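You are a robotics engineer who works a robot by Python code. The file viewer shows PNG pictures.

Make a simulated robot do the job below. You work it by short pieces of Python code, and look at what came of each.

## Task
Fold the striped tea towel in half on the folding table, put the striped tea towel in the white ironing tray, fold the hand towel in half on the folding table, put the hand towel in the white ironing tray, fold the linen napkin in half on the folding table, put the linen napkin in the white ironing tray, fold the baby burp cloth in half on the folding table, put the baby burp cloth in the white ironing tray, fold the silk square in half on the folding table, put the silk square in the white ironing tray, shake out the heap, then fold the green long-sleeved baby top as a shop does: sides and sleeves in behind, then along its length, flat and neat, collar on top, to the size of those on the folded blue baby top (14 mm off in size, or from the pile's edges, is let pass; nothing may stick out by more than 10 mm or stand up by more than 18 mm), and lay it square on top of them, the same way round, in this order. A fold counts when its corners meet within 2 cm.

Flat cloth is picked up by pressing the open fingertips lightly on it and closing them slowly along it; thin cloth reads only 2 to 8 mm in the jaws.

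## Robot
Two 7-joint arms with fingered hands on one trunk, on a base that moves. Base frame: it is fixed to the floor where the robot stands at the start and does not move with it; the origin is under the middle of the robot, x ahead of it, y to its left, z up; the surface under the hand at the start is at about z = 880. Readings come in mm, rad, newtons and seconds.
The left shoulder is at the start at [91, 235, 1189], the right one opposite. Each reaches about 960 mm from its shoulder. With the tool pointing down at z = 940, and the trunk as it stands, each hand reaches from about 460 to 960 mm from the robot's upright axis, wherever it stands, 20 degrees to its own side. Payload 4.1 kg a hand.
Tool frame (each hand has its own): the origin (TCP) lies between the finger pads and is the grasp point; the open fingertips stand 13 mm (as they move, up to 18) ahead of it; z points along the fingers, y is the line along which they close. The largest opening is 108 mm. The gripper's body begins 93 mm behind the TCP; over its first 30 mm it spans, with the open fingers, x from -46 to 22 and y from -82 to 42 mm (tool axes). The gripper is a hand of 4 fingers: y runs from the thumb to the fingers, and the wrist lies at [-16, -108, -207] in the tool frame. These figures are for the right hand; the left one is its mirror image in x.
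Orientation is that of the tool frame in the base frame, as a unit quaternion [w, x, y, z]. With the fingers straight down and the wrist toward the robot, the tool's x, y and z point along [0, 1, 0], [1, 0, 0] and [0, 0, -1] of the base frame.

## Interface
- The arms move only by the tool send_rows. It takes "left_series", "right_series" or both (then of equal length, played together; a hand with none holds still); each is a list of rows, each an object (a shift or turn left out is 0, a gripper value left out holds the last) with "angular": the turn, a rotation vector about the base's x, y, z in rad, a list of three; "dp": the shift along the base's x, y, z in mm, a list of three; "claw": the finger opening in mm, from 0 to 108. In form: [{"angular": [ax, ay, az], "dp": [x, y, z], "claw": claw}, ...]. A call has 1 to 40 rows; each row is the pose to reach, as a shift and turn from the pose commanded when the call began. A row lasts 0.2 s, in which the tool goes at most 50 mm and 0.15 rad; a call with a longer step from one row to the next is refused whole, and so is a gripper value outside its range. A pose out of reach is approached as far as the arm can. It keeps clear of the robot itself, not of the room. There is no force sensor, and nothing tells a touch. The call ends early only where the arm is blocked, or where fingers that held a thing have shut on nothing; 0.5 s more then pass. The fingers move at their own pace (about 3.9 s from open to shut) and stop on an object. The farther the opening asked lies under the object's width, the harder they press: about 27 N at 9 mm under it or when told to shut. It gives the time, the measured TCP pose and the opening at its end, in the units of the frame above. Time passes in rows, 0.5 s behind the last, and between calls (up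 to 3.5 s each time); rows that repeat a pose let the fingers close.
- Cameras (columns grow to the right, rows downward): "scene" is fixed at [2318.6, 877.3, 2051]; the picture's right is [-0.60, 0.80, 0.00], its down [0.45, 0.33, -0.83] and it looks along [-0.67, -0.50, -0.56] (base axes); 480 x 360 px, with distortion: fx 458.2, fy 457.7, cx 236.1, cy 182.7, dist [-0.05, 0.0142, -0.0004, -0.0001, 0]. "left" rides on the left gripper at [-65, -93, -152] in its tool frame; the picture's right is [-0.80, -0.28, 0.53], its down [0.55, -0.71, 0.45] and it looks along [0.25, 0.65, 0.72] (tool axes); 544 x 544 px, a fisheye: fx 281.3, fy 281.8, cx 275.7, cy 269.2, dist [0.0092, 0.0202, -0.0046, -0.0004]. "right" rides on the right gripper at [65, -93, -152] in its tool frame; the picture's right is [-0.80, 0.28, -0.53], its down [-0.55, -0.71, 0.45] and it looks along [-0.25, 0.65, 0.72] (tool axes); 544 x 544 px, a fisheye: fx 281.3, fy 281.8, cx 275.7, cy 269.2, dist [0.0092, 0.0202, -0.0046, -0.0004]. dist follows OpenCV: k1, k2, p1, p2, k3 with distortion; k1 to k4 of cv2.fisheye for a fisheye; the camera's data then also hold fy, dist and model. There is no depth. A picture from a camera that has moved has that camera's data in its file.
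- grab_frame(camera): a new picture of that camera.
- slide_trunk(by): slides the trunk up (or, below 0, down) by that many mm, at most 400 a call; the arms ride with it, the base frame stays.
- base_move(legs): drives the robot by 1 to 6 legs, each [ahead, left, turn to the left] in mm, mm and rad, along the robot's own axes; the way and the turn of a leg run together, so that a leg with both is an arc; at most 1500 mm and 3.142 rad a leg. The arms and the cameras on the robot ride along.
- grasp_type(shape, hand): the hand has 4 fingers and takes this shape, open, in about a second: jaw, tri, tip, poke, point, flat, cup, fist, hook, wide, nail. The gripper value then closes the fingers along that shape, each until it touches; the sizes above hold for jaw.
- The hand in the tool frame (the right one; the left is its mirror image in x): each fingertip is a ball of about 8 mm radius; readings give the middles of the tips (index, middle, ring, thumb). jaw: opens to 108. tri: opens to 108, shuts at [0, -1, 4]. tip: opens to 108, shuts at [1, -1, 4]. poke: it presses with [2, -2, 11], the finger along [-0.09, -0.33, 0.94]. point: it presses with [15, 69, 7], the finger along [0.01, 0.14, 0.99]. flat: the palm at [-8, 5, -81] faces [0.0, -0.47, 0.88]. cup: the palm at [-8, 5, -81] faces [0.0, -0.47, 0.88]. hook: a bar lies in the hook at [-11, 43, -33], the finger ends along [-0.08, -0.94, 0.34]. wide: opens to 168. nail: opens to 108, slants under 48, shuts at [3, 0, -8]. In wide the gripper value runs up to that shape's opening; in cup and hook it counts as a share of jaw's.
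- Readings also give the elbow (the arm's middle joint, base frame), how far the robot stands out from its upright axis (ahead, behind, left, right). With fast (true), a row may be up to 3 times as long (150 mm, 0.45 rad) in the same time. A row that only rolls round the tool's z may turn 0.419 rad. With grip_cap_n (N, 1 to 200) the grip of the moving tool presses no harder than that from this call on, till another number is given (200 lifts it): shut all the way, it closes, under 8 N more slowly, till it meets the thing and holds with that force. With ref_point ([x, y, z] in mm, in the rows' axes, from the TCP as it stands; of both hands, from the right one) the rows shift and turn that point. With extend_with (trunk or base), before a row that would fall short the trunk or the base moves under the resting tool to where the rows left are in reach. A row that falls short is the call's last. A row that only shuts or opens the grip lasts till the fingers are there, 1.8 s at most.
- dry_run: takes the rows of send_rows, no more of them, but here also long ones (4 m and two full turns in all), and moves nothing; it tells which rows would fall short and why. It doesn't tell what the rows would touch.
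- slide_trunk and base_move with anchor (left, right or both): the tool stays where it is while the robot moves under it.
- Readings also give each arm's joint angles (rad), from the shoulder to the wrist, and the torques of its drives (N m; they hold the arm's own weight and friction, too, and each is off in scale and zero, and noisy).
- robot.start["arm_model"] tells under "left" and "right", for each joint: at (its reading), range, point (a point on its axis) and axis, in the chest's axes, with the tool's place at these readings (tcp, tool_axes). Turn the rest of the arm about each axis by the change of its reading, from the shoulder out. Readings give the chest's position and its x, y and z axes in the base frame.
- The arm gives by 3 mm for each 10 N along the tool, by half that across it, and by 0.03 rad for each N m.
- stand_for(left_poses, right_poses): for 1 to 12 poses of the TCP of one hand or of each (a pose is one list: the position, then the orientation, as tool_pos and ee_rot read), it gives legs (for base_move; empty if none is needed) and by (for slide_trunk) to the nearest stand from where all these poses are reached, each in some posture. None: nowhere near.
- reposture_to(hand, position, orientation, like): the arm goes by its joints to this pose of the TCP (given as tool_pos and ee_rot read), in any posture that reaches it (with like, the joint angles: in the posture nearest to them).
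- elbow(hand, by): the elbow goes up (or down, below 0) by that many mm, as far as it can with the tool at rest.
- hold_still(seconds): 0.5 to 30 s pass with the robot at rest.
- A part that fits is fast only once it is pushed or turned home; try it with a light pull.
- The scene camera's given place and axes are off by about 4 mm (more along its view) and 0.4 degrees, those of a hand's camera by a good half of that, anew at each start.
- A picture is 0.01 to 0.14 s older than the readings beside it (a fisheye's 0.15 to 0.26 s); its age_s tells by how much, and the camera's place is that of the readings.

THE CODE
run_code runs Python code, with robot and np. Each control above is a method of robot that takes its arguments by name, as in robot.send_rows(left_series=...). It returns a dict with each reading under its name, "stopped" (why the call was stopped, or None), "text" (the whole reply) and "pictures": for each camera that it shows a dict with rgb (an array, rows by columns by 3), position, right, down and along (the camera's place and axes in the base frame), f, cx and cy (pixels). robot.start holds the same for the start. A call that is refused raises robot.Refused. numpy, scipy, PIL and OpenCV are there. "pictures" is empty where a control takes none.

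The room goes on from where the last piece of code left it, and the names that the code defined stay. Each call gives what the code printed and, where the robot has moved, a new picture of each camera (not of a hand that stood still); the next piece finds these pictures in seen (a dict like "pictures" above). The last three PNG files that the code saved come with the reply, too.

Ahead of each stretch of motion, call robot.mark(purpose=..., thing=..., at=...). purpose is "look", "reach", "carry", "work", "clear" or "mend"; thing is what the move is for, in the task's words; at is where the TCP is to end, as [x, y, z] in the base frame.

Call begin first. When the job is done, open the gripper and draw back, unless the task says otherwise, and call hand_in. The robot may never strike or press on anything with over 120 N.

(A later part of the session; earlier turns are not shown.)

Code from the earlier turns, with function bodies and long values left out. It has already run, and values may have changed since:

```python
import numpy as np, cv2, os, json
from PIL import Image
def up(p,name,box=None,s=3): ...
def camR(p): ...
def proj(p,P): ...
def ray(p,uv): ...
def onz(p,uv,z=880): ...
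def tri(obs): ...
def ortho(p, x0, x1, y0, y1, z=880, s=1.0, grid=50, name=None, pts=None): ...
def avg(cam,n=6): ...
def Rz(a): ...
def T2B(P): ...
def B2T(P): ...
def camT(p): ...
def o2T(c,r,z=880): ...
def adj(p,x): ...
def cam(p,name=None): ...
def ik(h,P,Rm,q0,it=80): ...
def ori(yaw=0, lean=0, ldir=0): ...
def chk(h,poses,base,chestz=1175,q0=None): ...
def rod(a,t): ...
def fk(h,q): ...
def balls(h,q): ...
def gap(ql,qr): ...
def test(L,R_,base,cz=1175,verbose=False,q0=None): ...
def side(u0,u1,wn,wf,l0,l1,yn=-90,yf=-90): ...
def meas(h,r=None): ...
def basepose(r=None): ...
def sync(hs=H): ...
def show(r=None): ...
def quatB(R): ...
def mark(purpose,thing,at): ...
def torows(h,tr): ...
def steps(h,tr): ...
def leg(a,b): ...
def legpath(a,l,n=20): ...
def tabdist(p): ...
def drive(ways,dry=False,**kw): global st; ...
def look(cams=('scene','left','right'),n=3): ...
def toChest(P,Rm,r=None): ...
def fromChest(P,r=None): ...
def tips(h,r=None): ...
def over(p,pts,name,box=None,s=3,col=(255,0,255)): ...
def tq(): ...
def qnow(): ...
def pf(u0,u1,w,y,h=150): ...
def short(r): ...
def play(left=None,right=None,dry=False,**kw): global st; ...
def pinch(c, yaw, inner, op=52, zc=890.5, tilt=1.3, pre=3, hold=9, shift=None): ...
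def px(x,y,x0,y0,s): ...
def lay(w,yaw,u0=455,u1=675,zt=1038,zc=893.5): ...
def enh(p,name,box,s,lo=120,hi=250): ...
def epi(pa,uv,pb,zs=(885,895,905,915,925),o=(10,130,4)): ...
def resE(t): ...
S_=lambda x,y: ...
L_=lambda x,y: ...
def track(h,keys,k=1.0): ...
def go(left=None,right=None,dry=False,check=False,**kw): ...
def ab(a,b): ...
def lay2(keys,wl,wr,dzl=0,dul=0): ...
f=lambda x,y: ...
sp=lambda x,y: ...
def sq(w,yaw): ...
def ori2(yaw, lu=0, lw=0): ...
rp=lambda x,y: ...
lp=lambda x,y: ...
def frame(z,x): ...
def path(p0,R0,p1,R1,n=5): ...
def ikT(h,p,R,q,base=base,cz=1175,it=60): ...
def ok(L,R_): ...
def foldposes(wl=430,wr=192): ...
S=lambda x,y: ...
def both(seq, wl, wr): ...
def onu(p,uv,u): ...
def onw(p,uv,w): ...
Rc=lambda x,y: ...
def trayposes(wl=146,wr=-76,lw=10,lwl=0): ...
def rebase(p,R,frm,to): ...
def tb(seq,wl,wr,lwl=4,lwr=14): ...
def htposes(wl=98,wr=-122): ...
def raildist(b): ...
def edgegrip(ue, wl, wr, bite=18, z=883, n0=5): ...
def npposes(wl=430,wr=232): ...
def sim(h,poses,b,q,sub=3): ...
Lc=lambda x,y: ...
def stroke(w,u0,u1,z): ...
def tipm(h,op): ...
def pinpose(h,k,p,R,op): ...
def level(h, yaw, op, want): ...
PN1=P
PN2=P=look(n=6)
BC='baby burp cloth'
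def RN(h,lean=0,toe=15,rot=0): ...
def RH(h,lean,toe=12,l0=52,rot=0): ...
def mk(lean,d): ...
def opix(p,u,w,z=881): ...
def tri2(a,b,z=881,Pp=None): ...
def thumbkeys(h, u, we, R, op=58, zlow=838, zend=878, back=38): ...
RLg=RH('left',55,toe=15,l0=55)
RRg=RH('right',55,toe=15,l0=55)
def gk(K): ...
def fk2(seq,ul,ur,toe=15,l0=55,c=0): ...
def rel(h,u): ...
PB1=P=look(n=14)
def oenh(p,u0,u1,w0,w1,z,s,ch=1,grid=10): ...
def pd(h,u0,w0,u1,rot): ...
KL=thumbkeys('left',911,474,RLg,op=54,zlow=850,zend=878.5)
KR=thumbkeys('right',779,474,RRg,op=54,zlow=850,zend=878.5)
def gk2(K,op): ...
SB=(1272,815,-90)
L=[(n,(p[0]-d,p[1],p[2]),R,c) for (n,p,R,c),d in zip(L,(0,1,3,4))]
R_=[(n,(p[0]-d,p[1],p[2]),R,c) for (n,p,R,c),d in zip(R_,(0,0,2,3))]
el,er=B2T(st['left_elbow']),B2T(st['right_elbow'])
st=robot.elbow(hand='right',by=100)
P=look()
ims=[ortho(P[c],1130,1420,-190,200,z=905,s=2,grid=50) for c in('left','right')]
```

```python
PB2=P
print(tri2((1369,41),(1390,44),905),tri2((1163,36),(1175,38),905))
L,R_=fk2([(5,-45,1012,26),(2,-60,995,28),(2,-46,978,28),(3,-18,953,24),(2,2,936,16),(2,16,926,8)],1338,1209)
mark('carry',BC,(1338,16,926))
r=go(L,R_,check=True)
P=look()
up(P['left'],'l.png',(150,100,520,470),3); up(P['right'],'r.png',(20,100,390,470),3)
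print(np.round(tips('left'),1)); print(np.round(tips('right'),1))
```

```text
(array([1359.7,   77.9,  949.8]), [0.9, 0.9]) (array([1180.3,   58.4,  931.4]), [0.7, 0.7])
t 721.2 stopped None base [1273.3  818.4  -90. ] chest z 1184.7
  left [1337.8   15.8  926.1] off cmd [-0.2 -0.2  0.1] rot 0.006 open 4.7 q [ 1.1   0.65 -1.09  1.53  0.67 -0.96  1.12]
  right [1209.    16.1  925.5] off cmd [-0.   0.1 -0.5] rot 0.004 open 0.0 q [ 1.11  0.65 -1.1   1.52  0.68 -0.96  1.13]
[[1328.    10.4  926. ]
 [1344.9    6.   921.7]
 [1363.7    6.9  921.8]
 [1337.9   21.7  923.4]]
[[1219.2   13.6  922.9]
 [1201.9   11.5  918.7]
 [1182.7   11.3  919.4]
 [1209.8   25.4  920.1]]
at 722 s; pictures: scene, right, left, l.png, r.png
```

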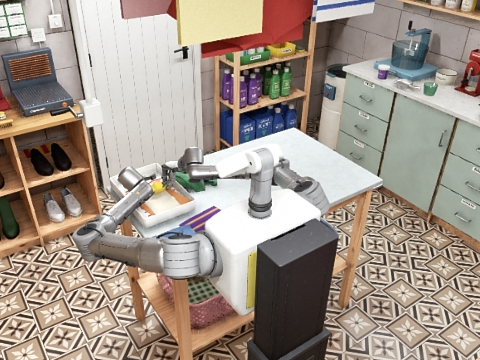

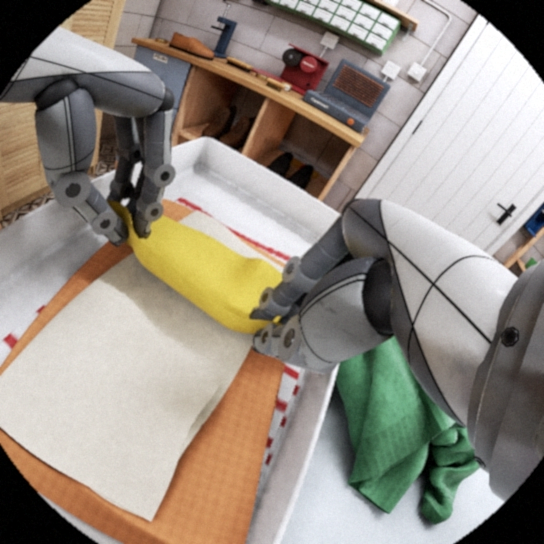

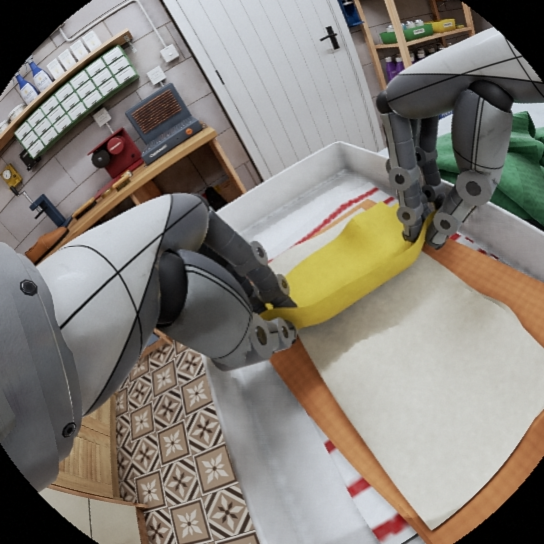

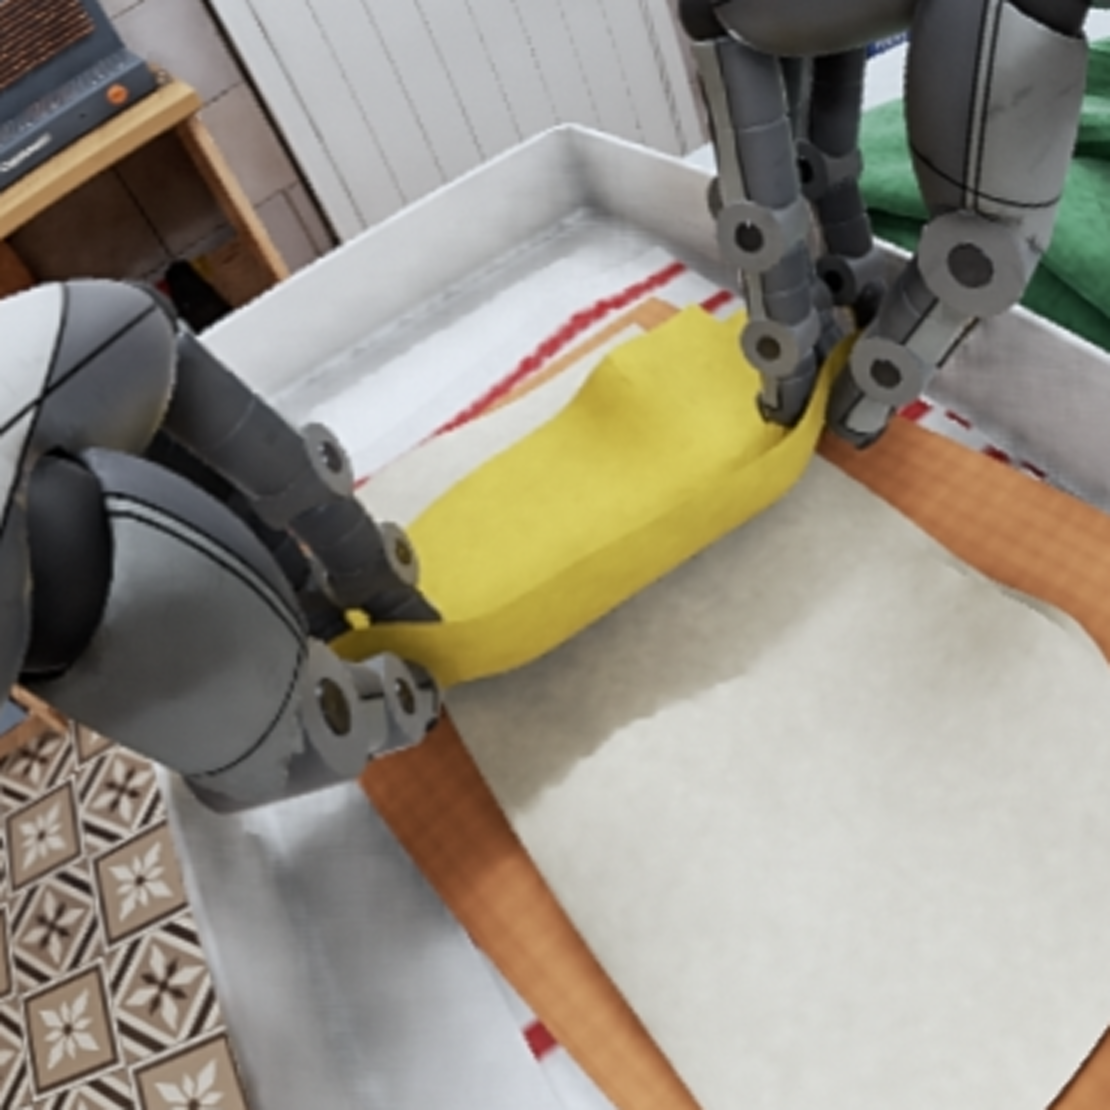

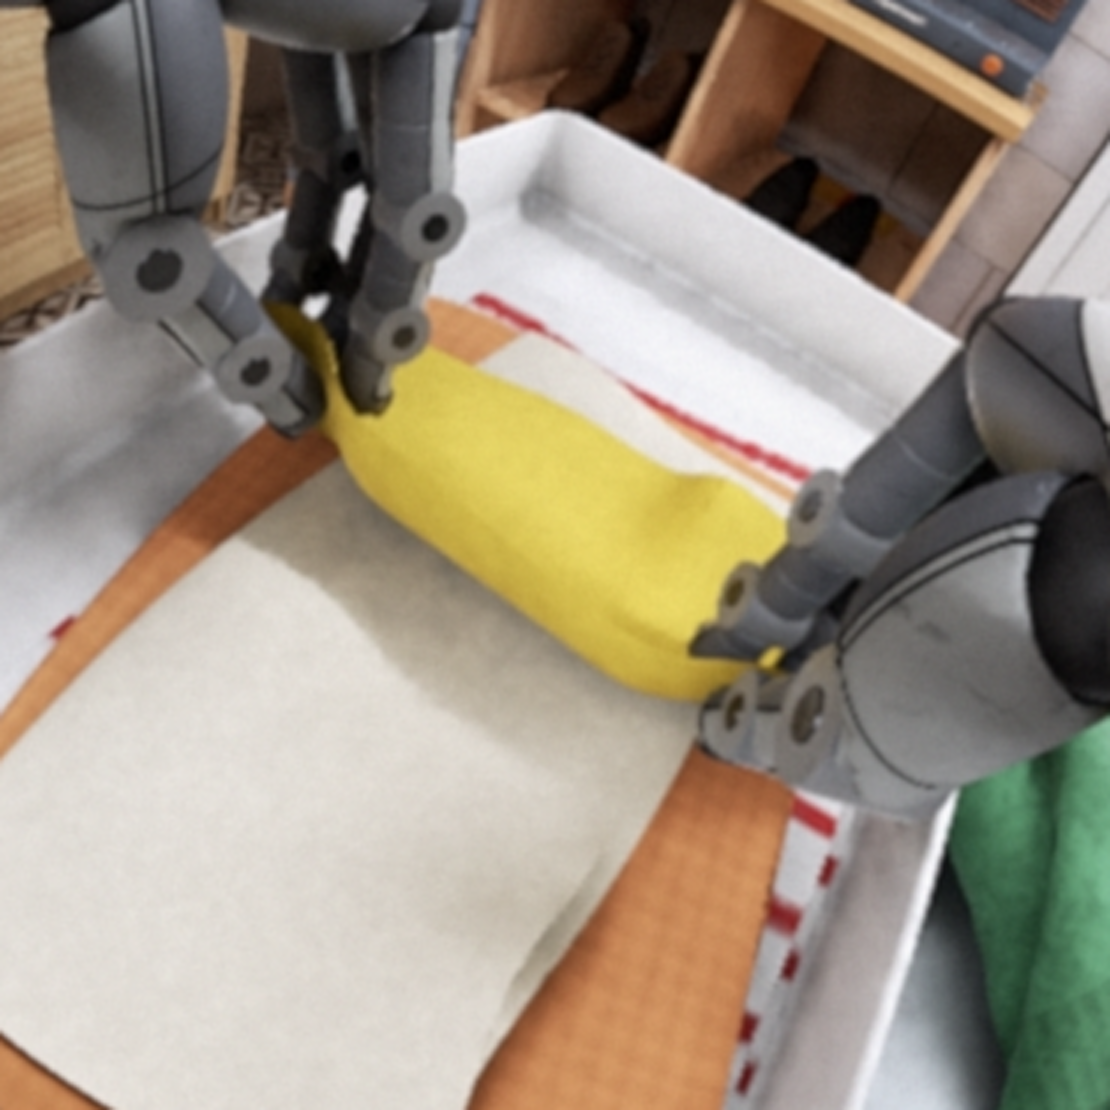

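```python
P=look(n=8)
ims=[ortho(P[c],1160,1390,-100,60,z=909,s=4,grid=20) for c in('left','right')]
Image.fromarray(np.hstack(ims)).save('o.png')
up(P['left'],'l.png',(320,180,440,270),9)
```

```text
at 722 s; pictures: o.png, l.png
```

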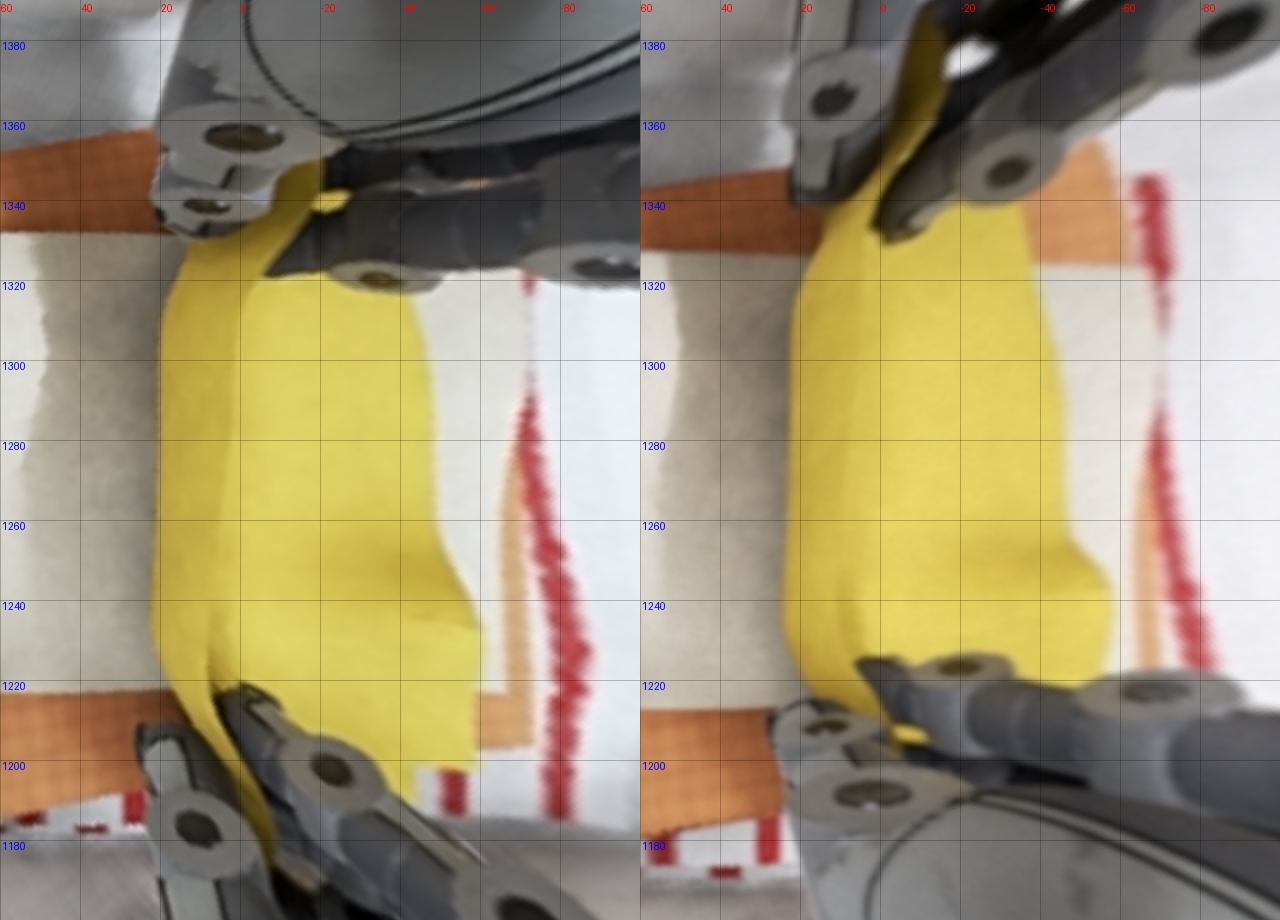

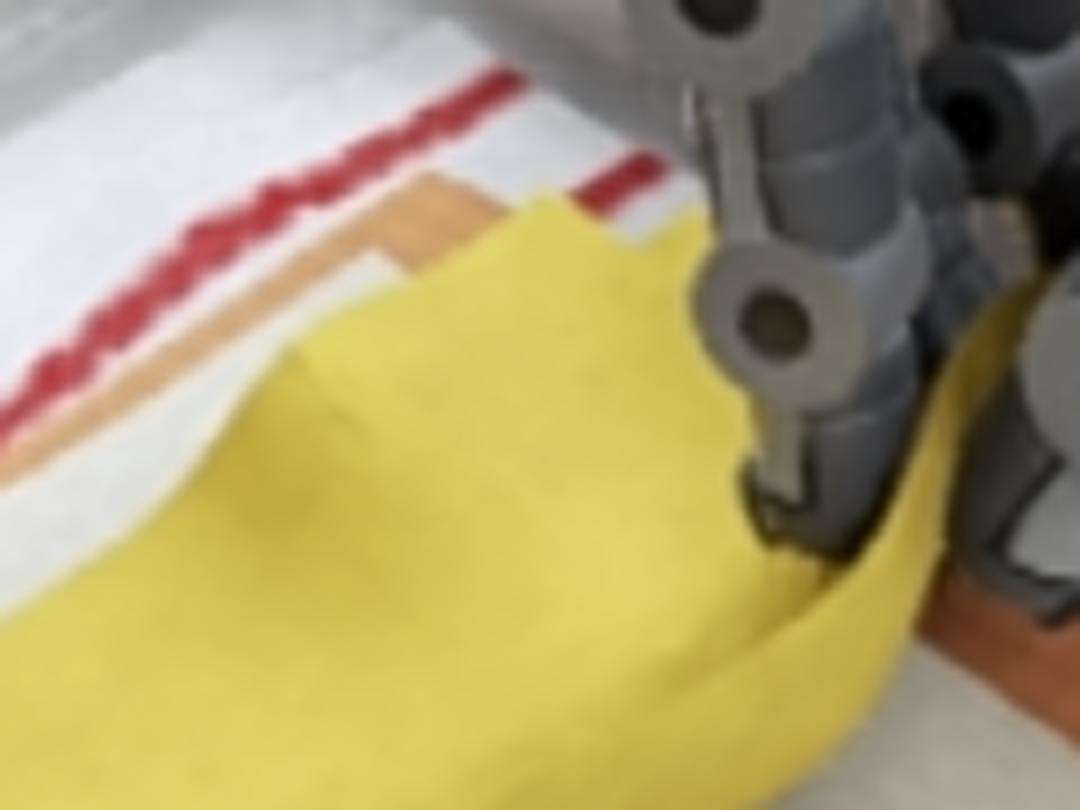

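```python
L,R_=fk2([(2,27,931,14),(2,40,929,16)],1339.5,1207)
mark('carry',BC,(1339.5,40,929))
r=go(L,R_,check=True)
P=look(n=6)
ims=[ortho(P[c],1160,1390,-80,80,z=907,s=4,grid=20) for c in('left','right')]
Image.fromarray(np.hstack(ims)).save('o.png')
up(P['left'],'l.png',(320,170,450,280),8)
```

```text
t 723.1 stopped None base [1273.3  818.3  -90. ] chest z 1184.7
  left [1339.6   39.9  929.1] off cmd [ 0.1 -0.1  0.1] rot 0.005 open 4.7 q [ 1.01  0.69 -1.08  1.68  0.43 -0.96  1.24]
  right [1207.5   39.8  929.4] off cmd [ 0.5 -0.2  0.4] rot 0.004 open 0.0 q [ 1.01  0.68 -1.08  1.67  0.42 -0.96  1.24]
at 723 s; pictures: scene, right, left, o.png, l.png
```

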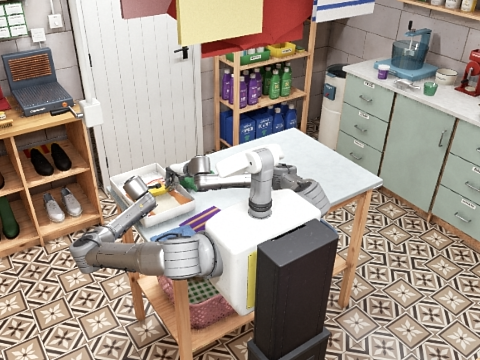

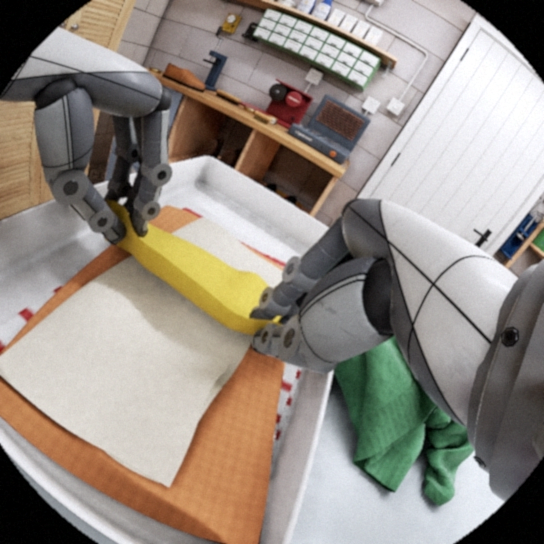

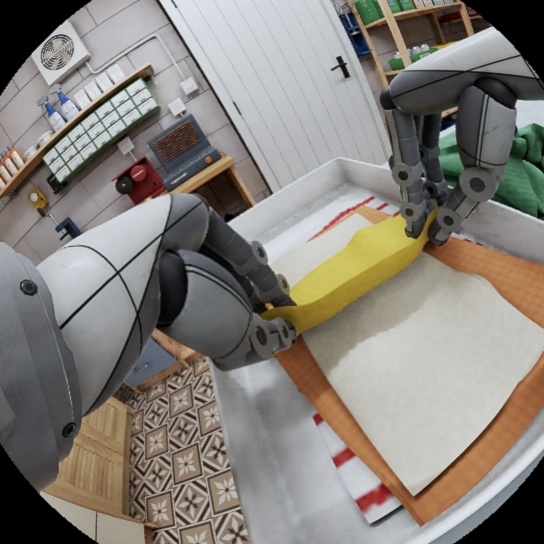

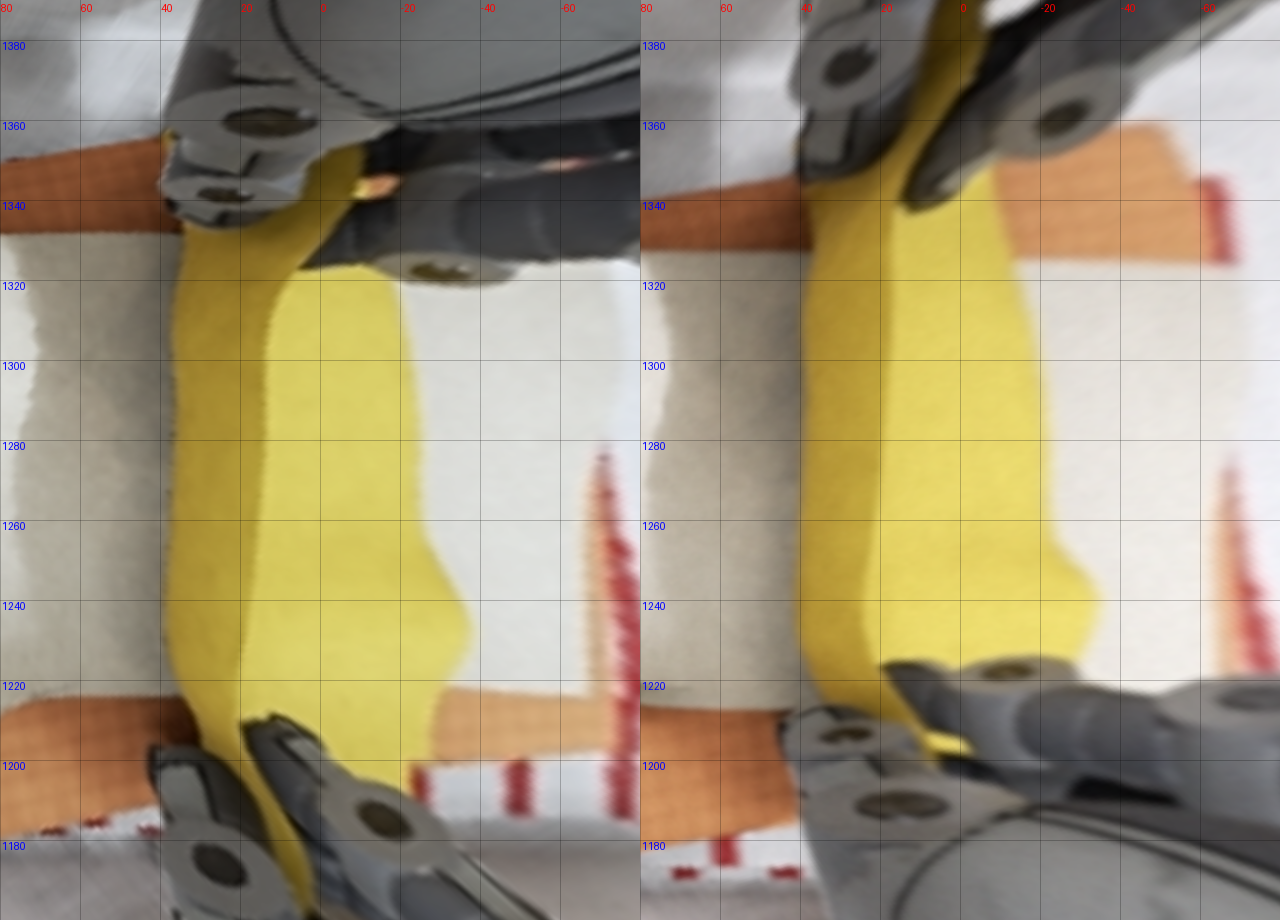

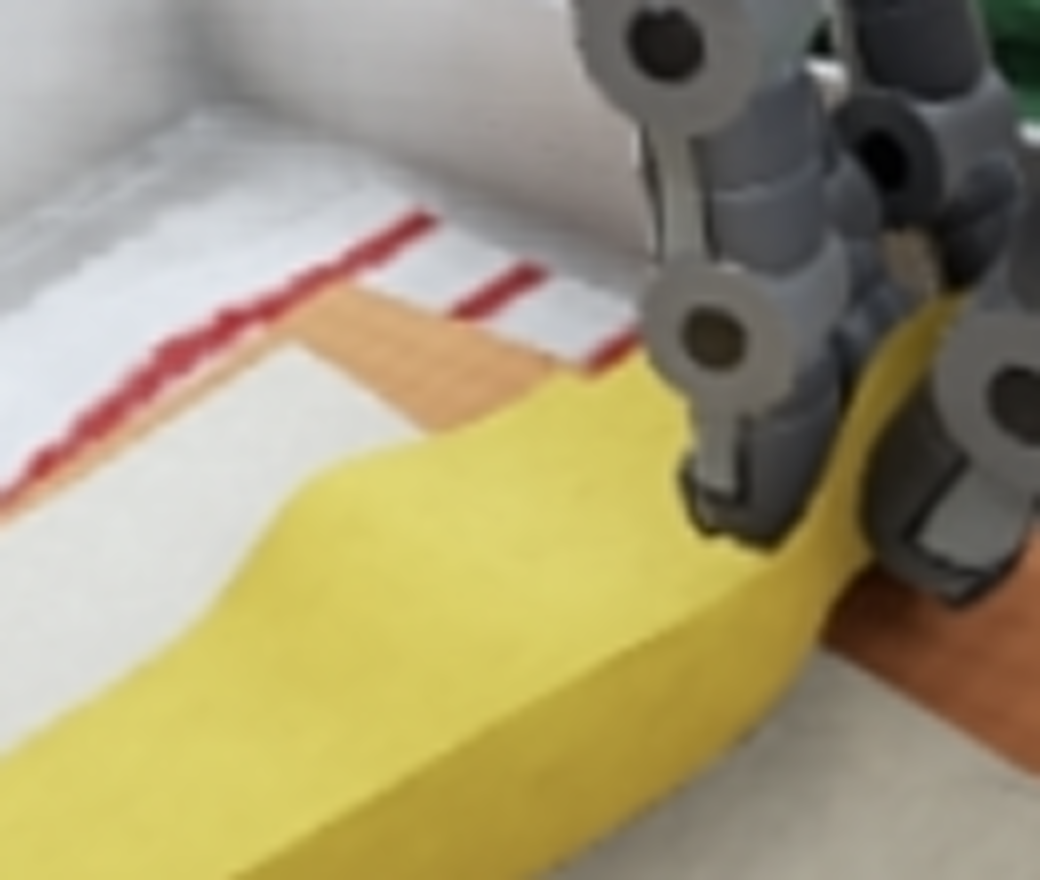

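```python
def rel2(h,u):
    return [(2,(u,41,930),RH(h,14,toe=15,l0=55),50),(8,(u,60,936),RH(h,5,toe=15,l0=55),50),(1,None,None,50),(4,(u,68,985),RH(h,2,toe=15,l0=55),50)]
mark('clear',BC,(1339,68,985))
r=go(rel2('left',1339.5),rel2('right',1207),check=True)
P=look(n=6)
ims=[ortho(P[c],1160,1390,-80,120,z=908,s=3.5,grid=20) for c in('left','right')]
Image.fromarray(np.hstack(ims)).save('o.png')
up(P['left'],'l.png',(200,130,480,410),4); up(P['right'],'r.png',(70,130,350,410),4)
```

```text
t 726.9 stopped None base [1273.4  818.5  -90. ] chest z 1184.5
  left [1339.1   67.7  985. ] off cmd [-0.4 -0.3 -0. ] rot 0.006 open 47.7 q [ 1.18  0.75 -1.05  1.74  0.85 -1.15  1.17]
  right [1207.    67.6  984.9] off cmd [ 0.  -0.4 -0.1] rot 0.005 open 46.7 q [ 1.17  0.74 -1.04  1.73  0.84 -1.16  1.16]
at 727 s; pictures: scene, right, left, o.png, l.png, r.png
```

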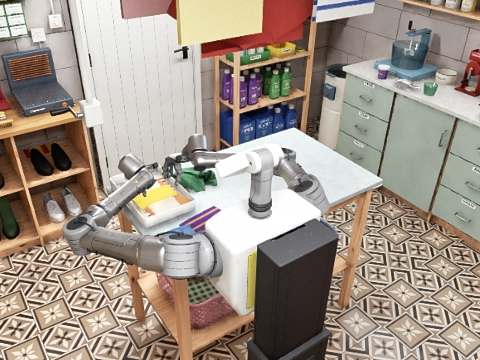

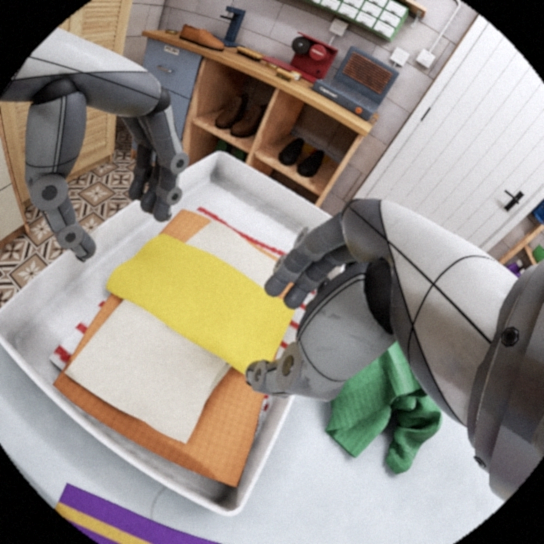

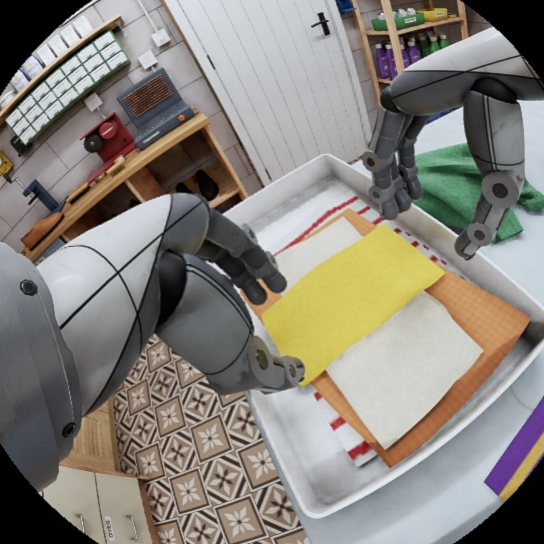

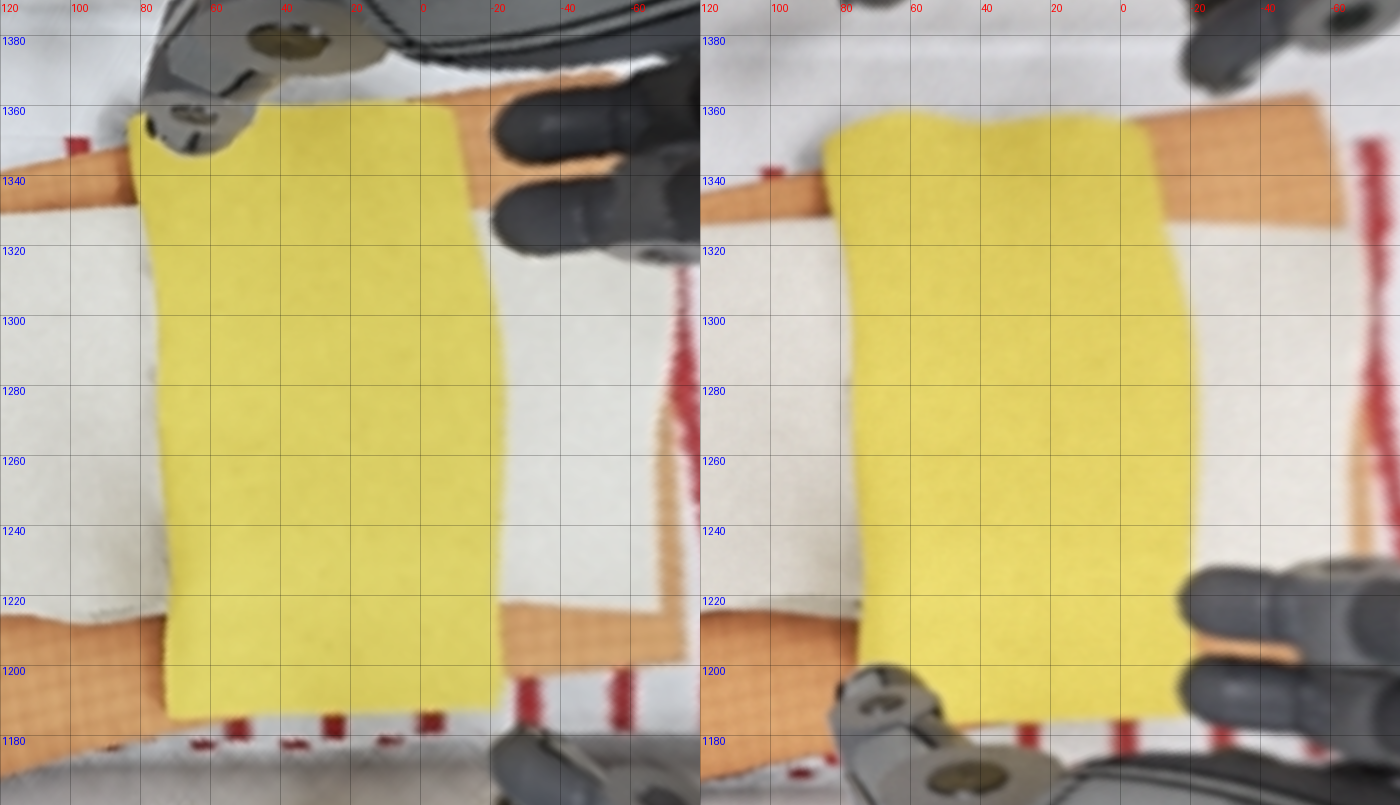

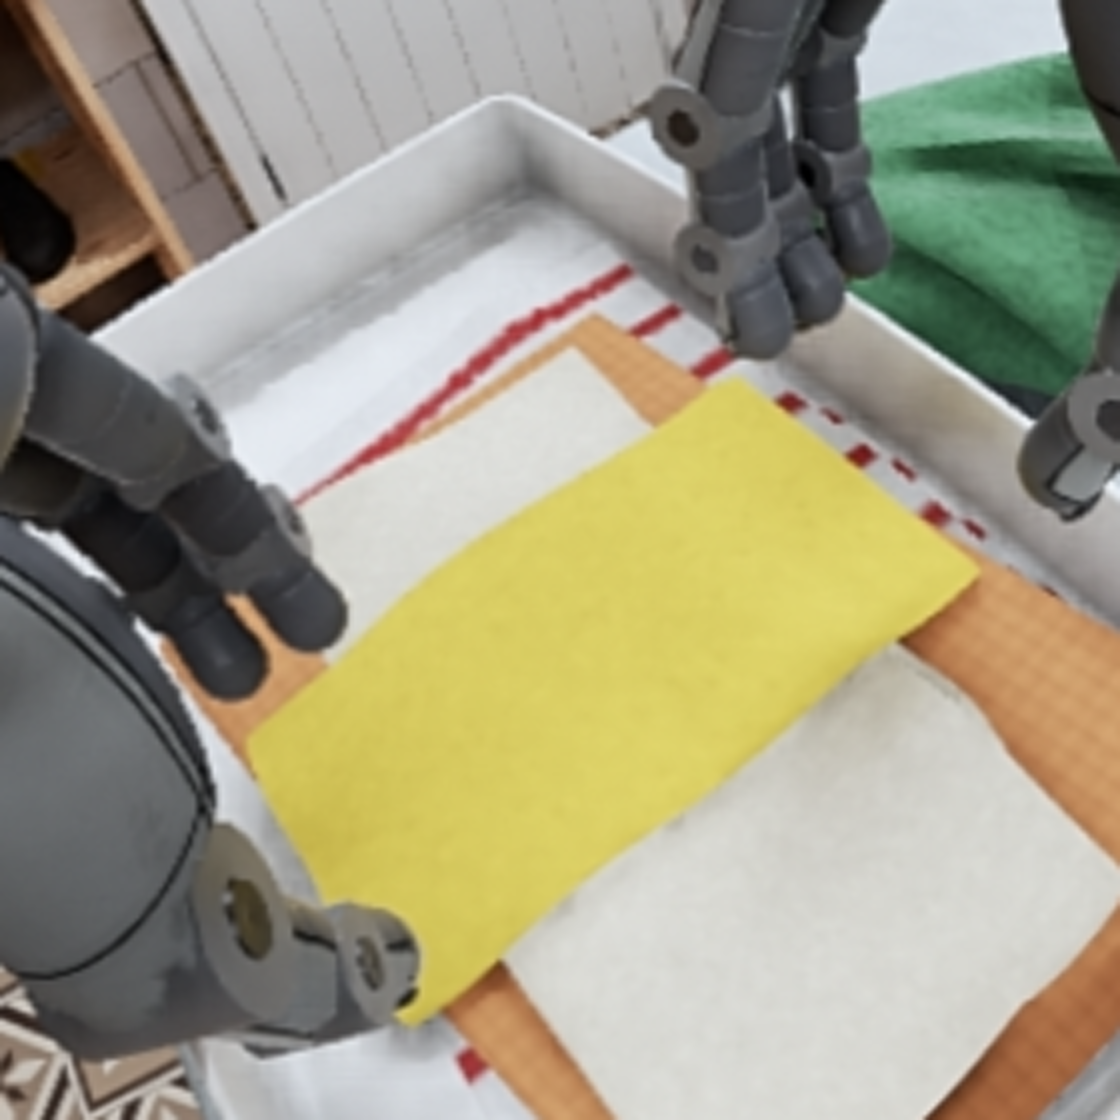

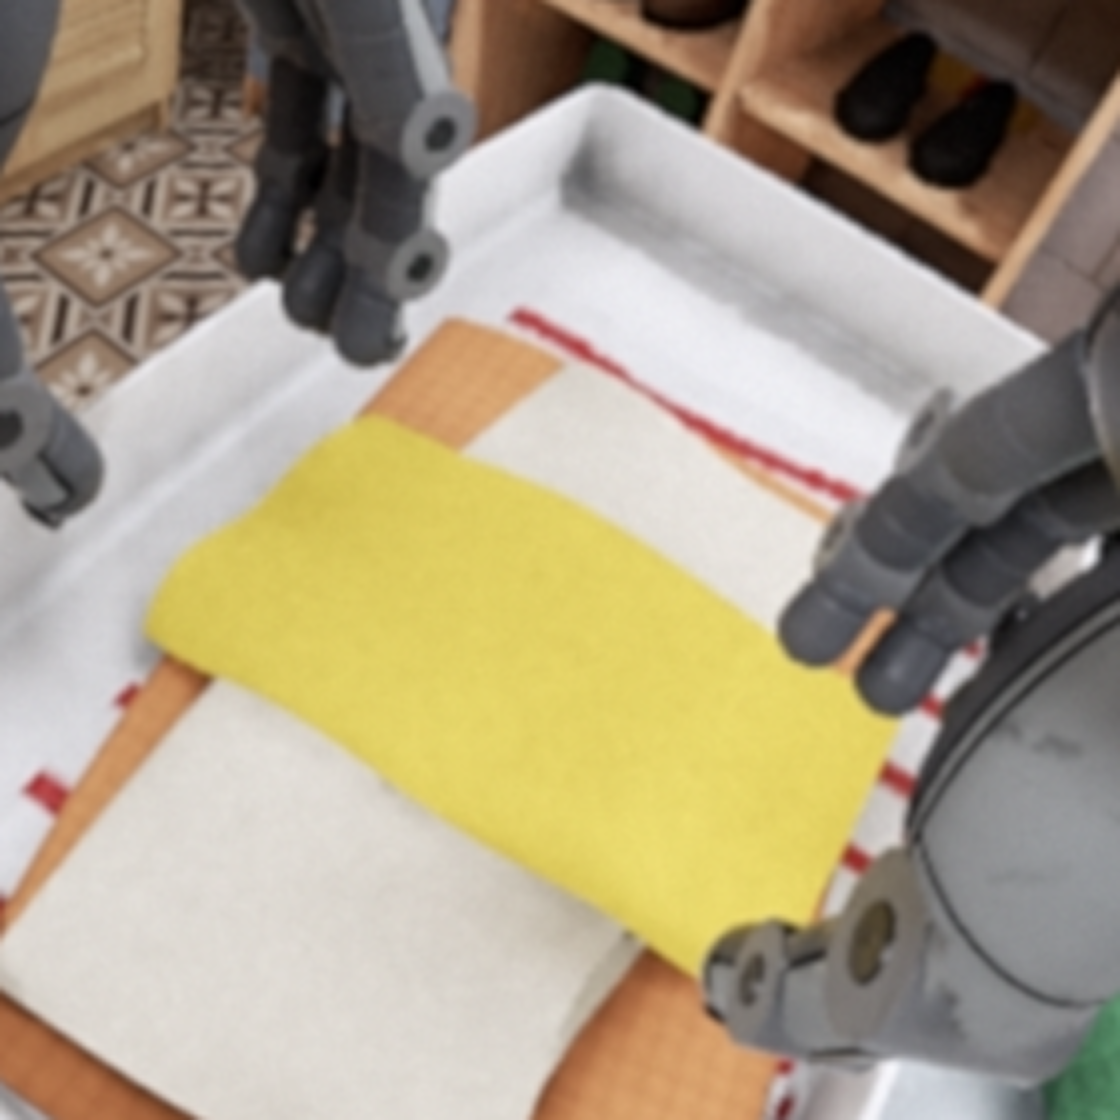

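```python
PB3=P
im1=ortho(PN2['left'],-200,1500,500,1900,z=0,s=0.55,grid=100); im2=ortho(PN1['left'],-200,1500,500,1900,z=0,s=0.55,grid=100)
Image.fromarray(np.hstack([im1,im2])).save('o.png')
ims=[ortho(p,1020,1320,180,480,z=881,s=2.6,grid=20) for p in(PN2['left'],PB1['right'])]
Image.fromarray(np.hstack(ims)).save('l.png')
ims=[ortho(p,1020,1320,180,480,z=881,s=2.6,grid=20) for p in(PB1['left'],PB1['scene'])]
Image.fromarray(np.hstack(ims)).save('r.png')
```

```text
at 727 s; pictures: o.png, l.png, r.png
```

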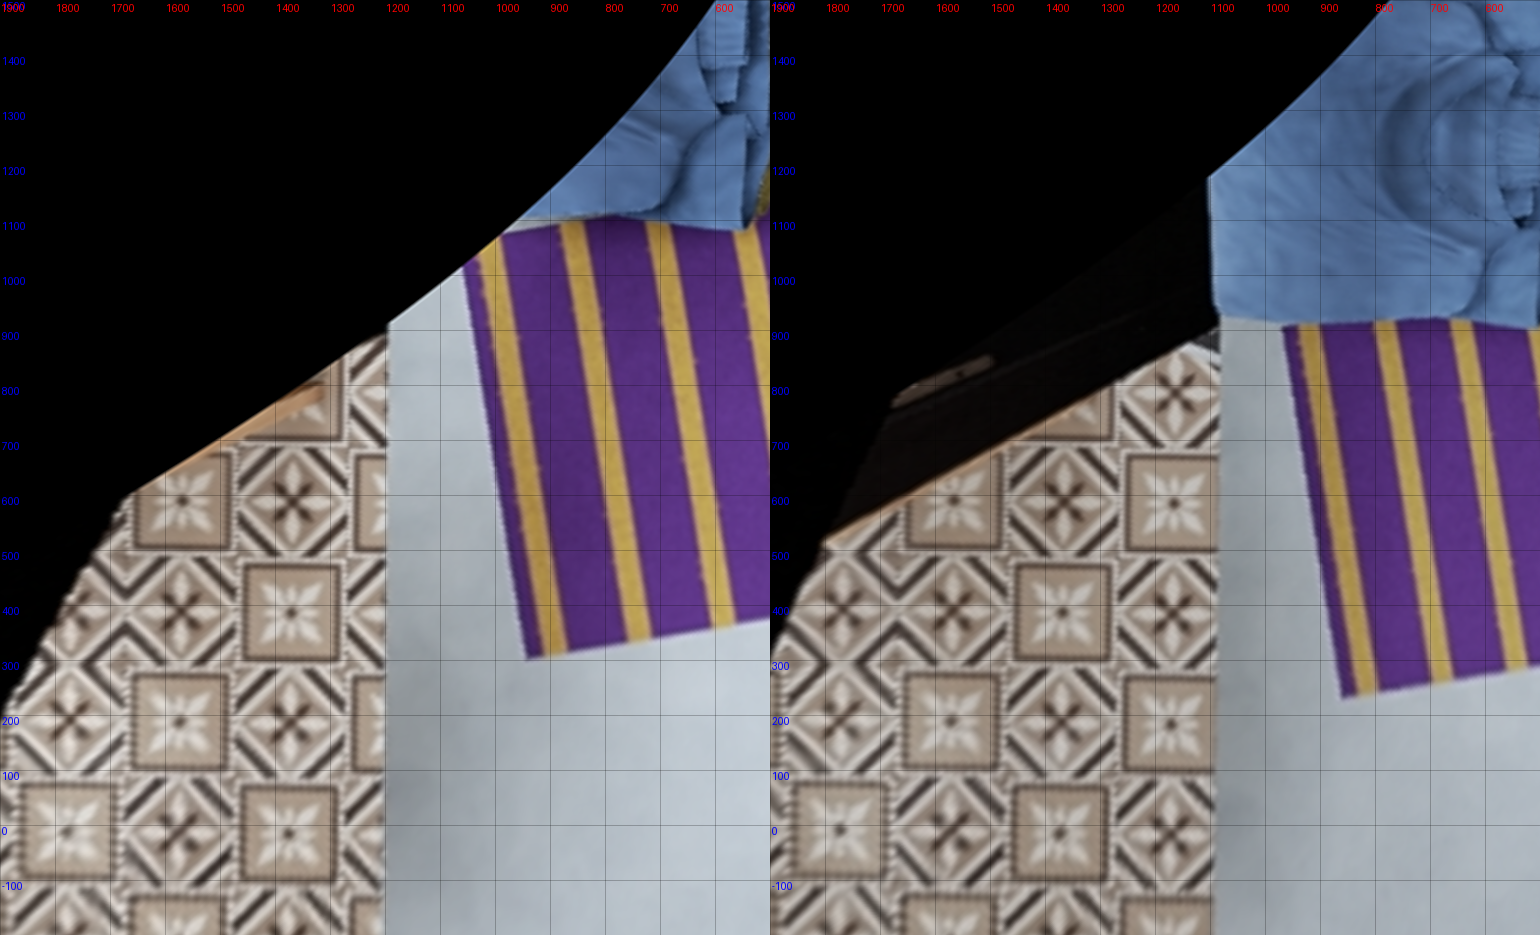

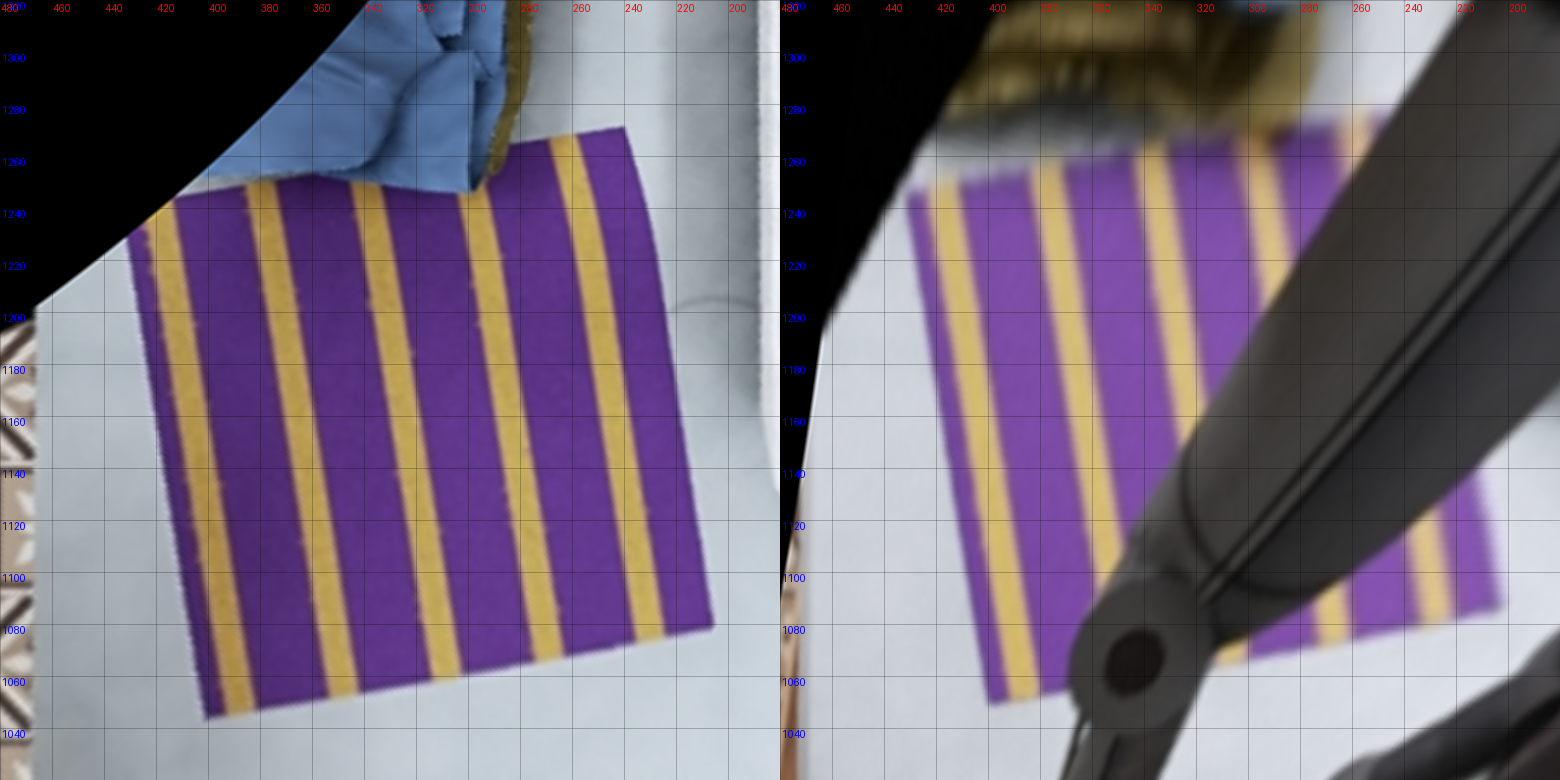

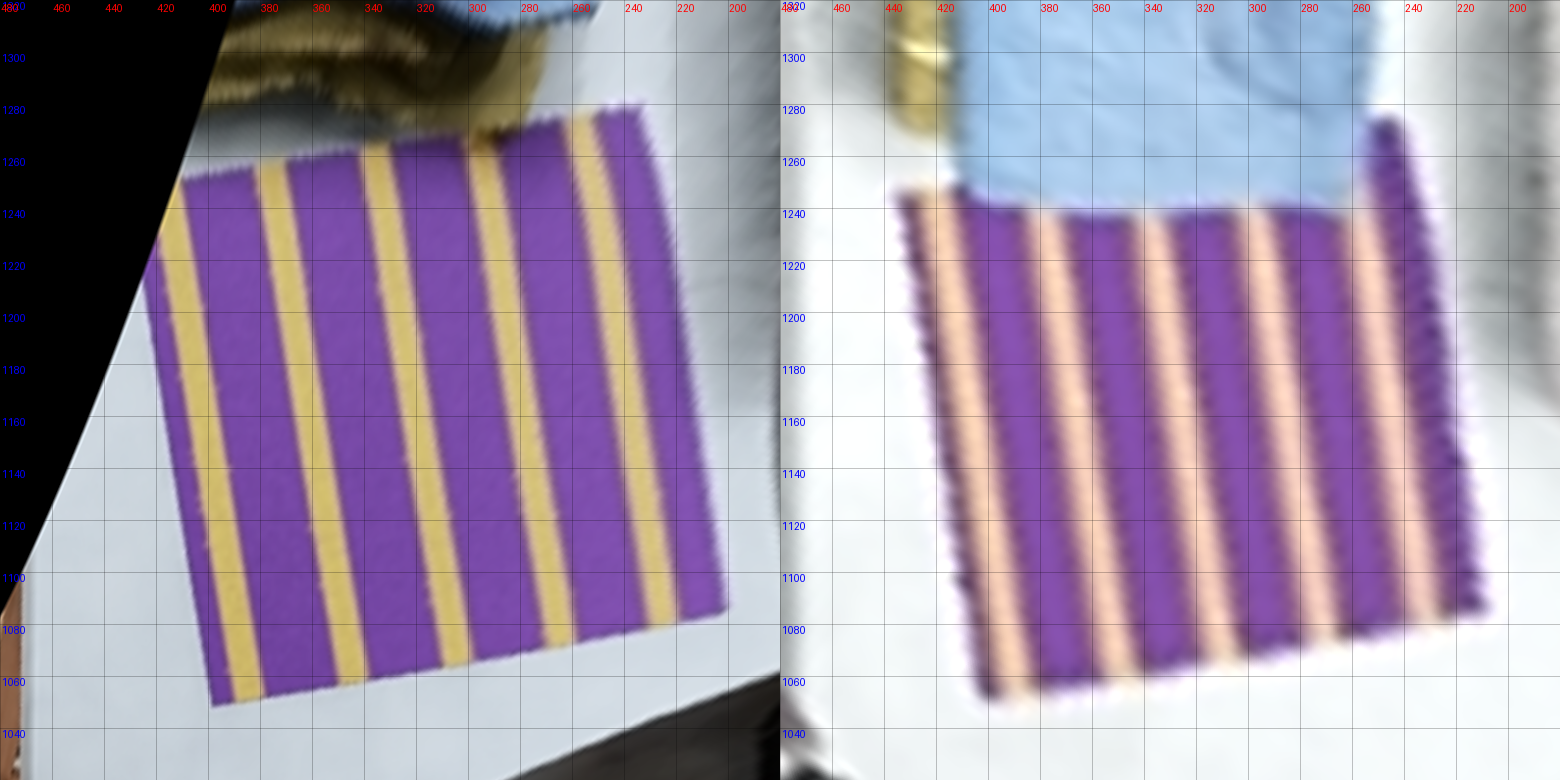

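```python
SK='silk square'
mark('reach',SK,(1216,425,935))
drive([(1105,996,-90)])
if not st['stopped']:
    L=[(9,(1214,428,938),RN('left',2,22,9),14)]; R_=[(9,(1074,405,938),RN('right',2,22,9),14)]
    r=go(L,R_,check=True)
P=look()
ims=[ortho(P[c],1020,1320,180,480,z=881,s=2.6,grid=20) for c in('left','right')]
Image.fromarray(np.hstack(ims)).save('o.png')
```

```text
leg [-177.61 -168.35   -0.  ] least distance to the table 351.0
t 729.3 stopped None base [1103.8  998.6  -90.4] chest z 1184.5
  left [1168.7  248.1  984.5] off cmd [0. 0. 0.] rot 0.000 open 47.7 q [ 1.18  0.75 -1.05  1.74  0.85 -1.15  1.17]
  right [1035.9  248.4  984.8] off cmd [0. 0. 0.] rot 0.000 open 46.7 q [ 1.17  0.74 -1.04  1.73  0.85 -1.16  1.16]
t 732.2 stopped None base [1103.9  998.6  -90.4] chest z 1183.6
  left [1214.   428.5  938.9] off cmd [-0.   0.5  0.9] rot 0.005 open 13.8 q [ 1.    0.94 -1.15  2.34  0.62 -1.45  1.36]
  right [1073.8  405.2  938.2] off cmd [-0.2  0.2  0.2] rot 0.004 open 13.2 q [ 1.1   0.79 -1.18  2.17  0.71 -1.27  1.09]
at 732 s; pictures: scene, right, left, o.png
```

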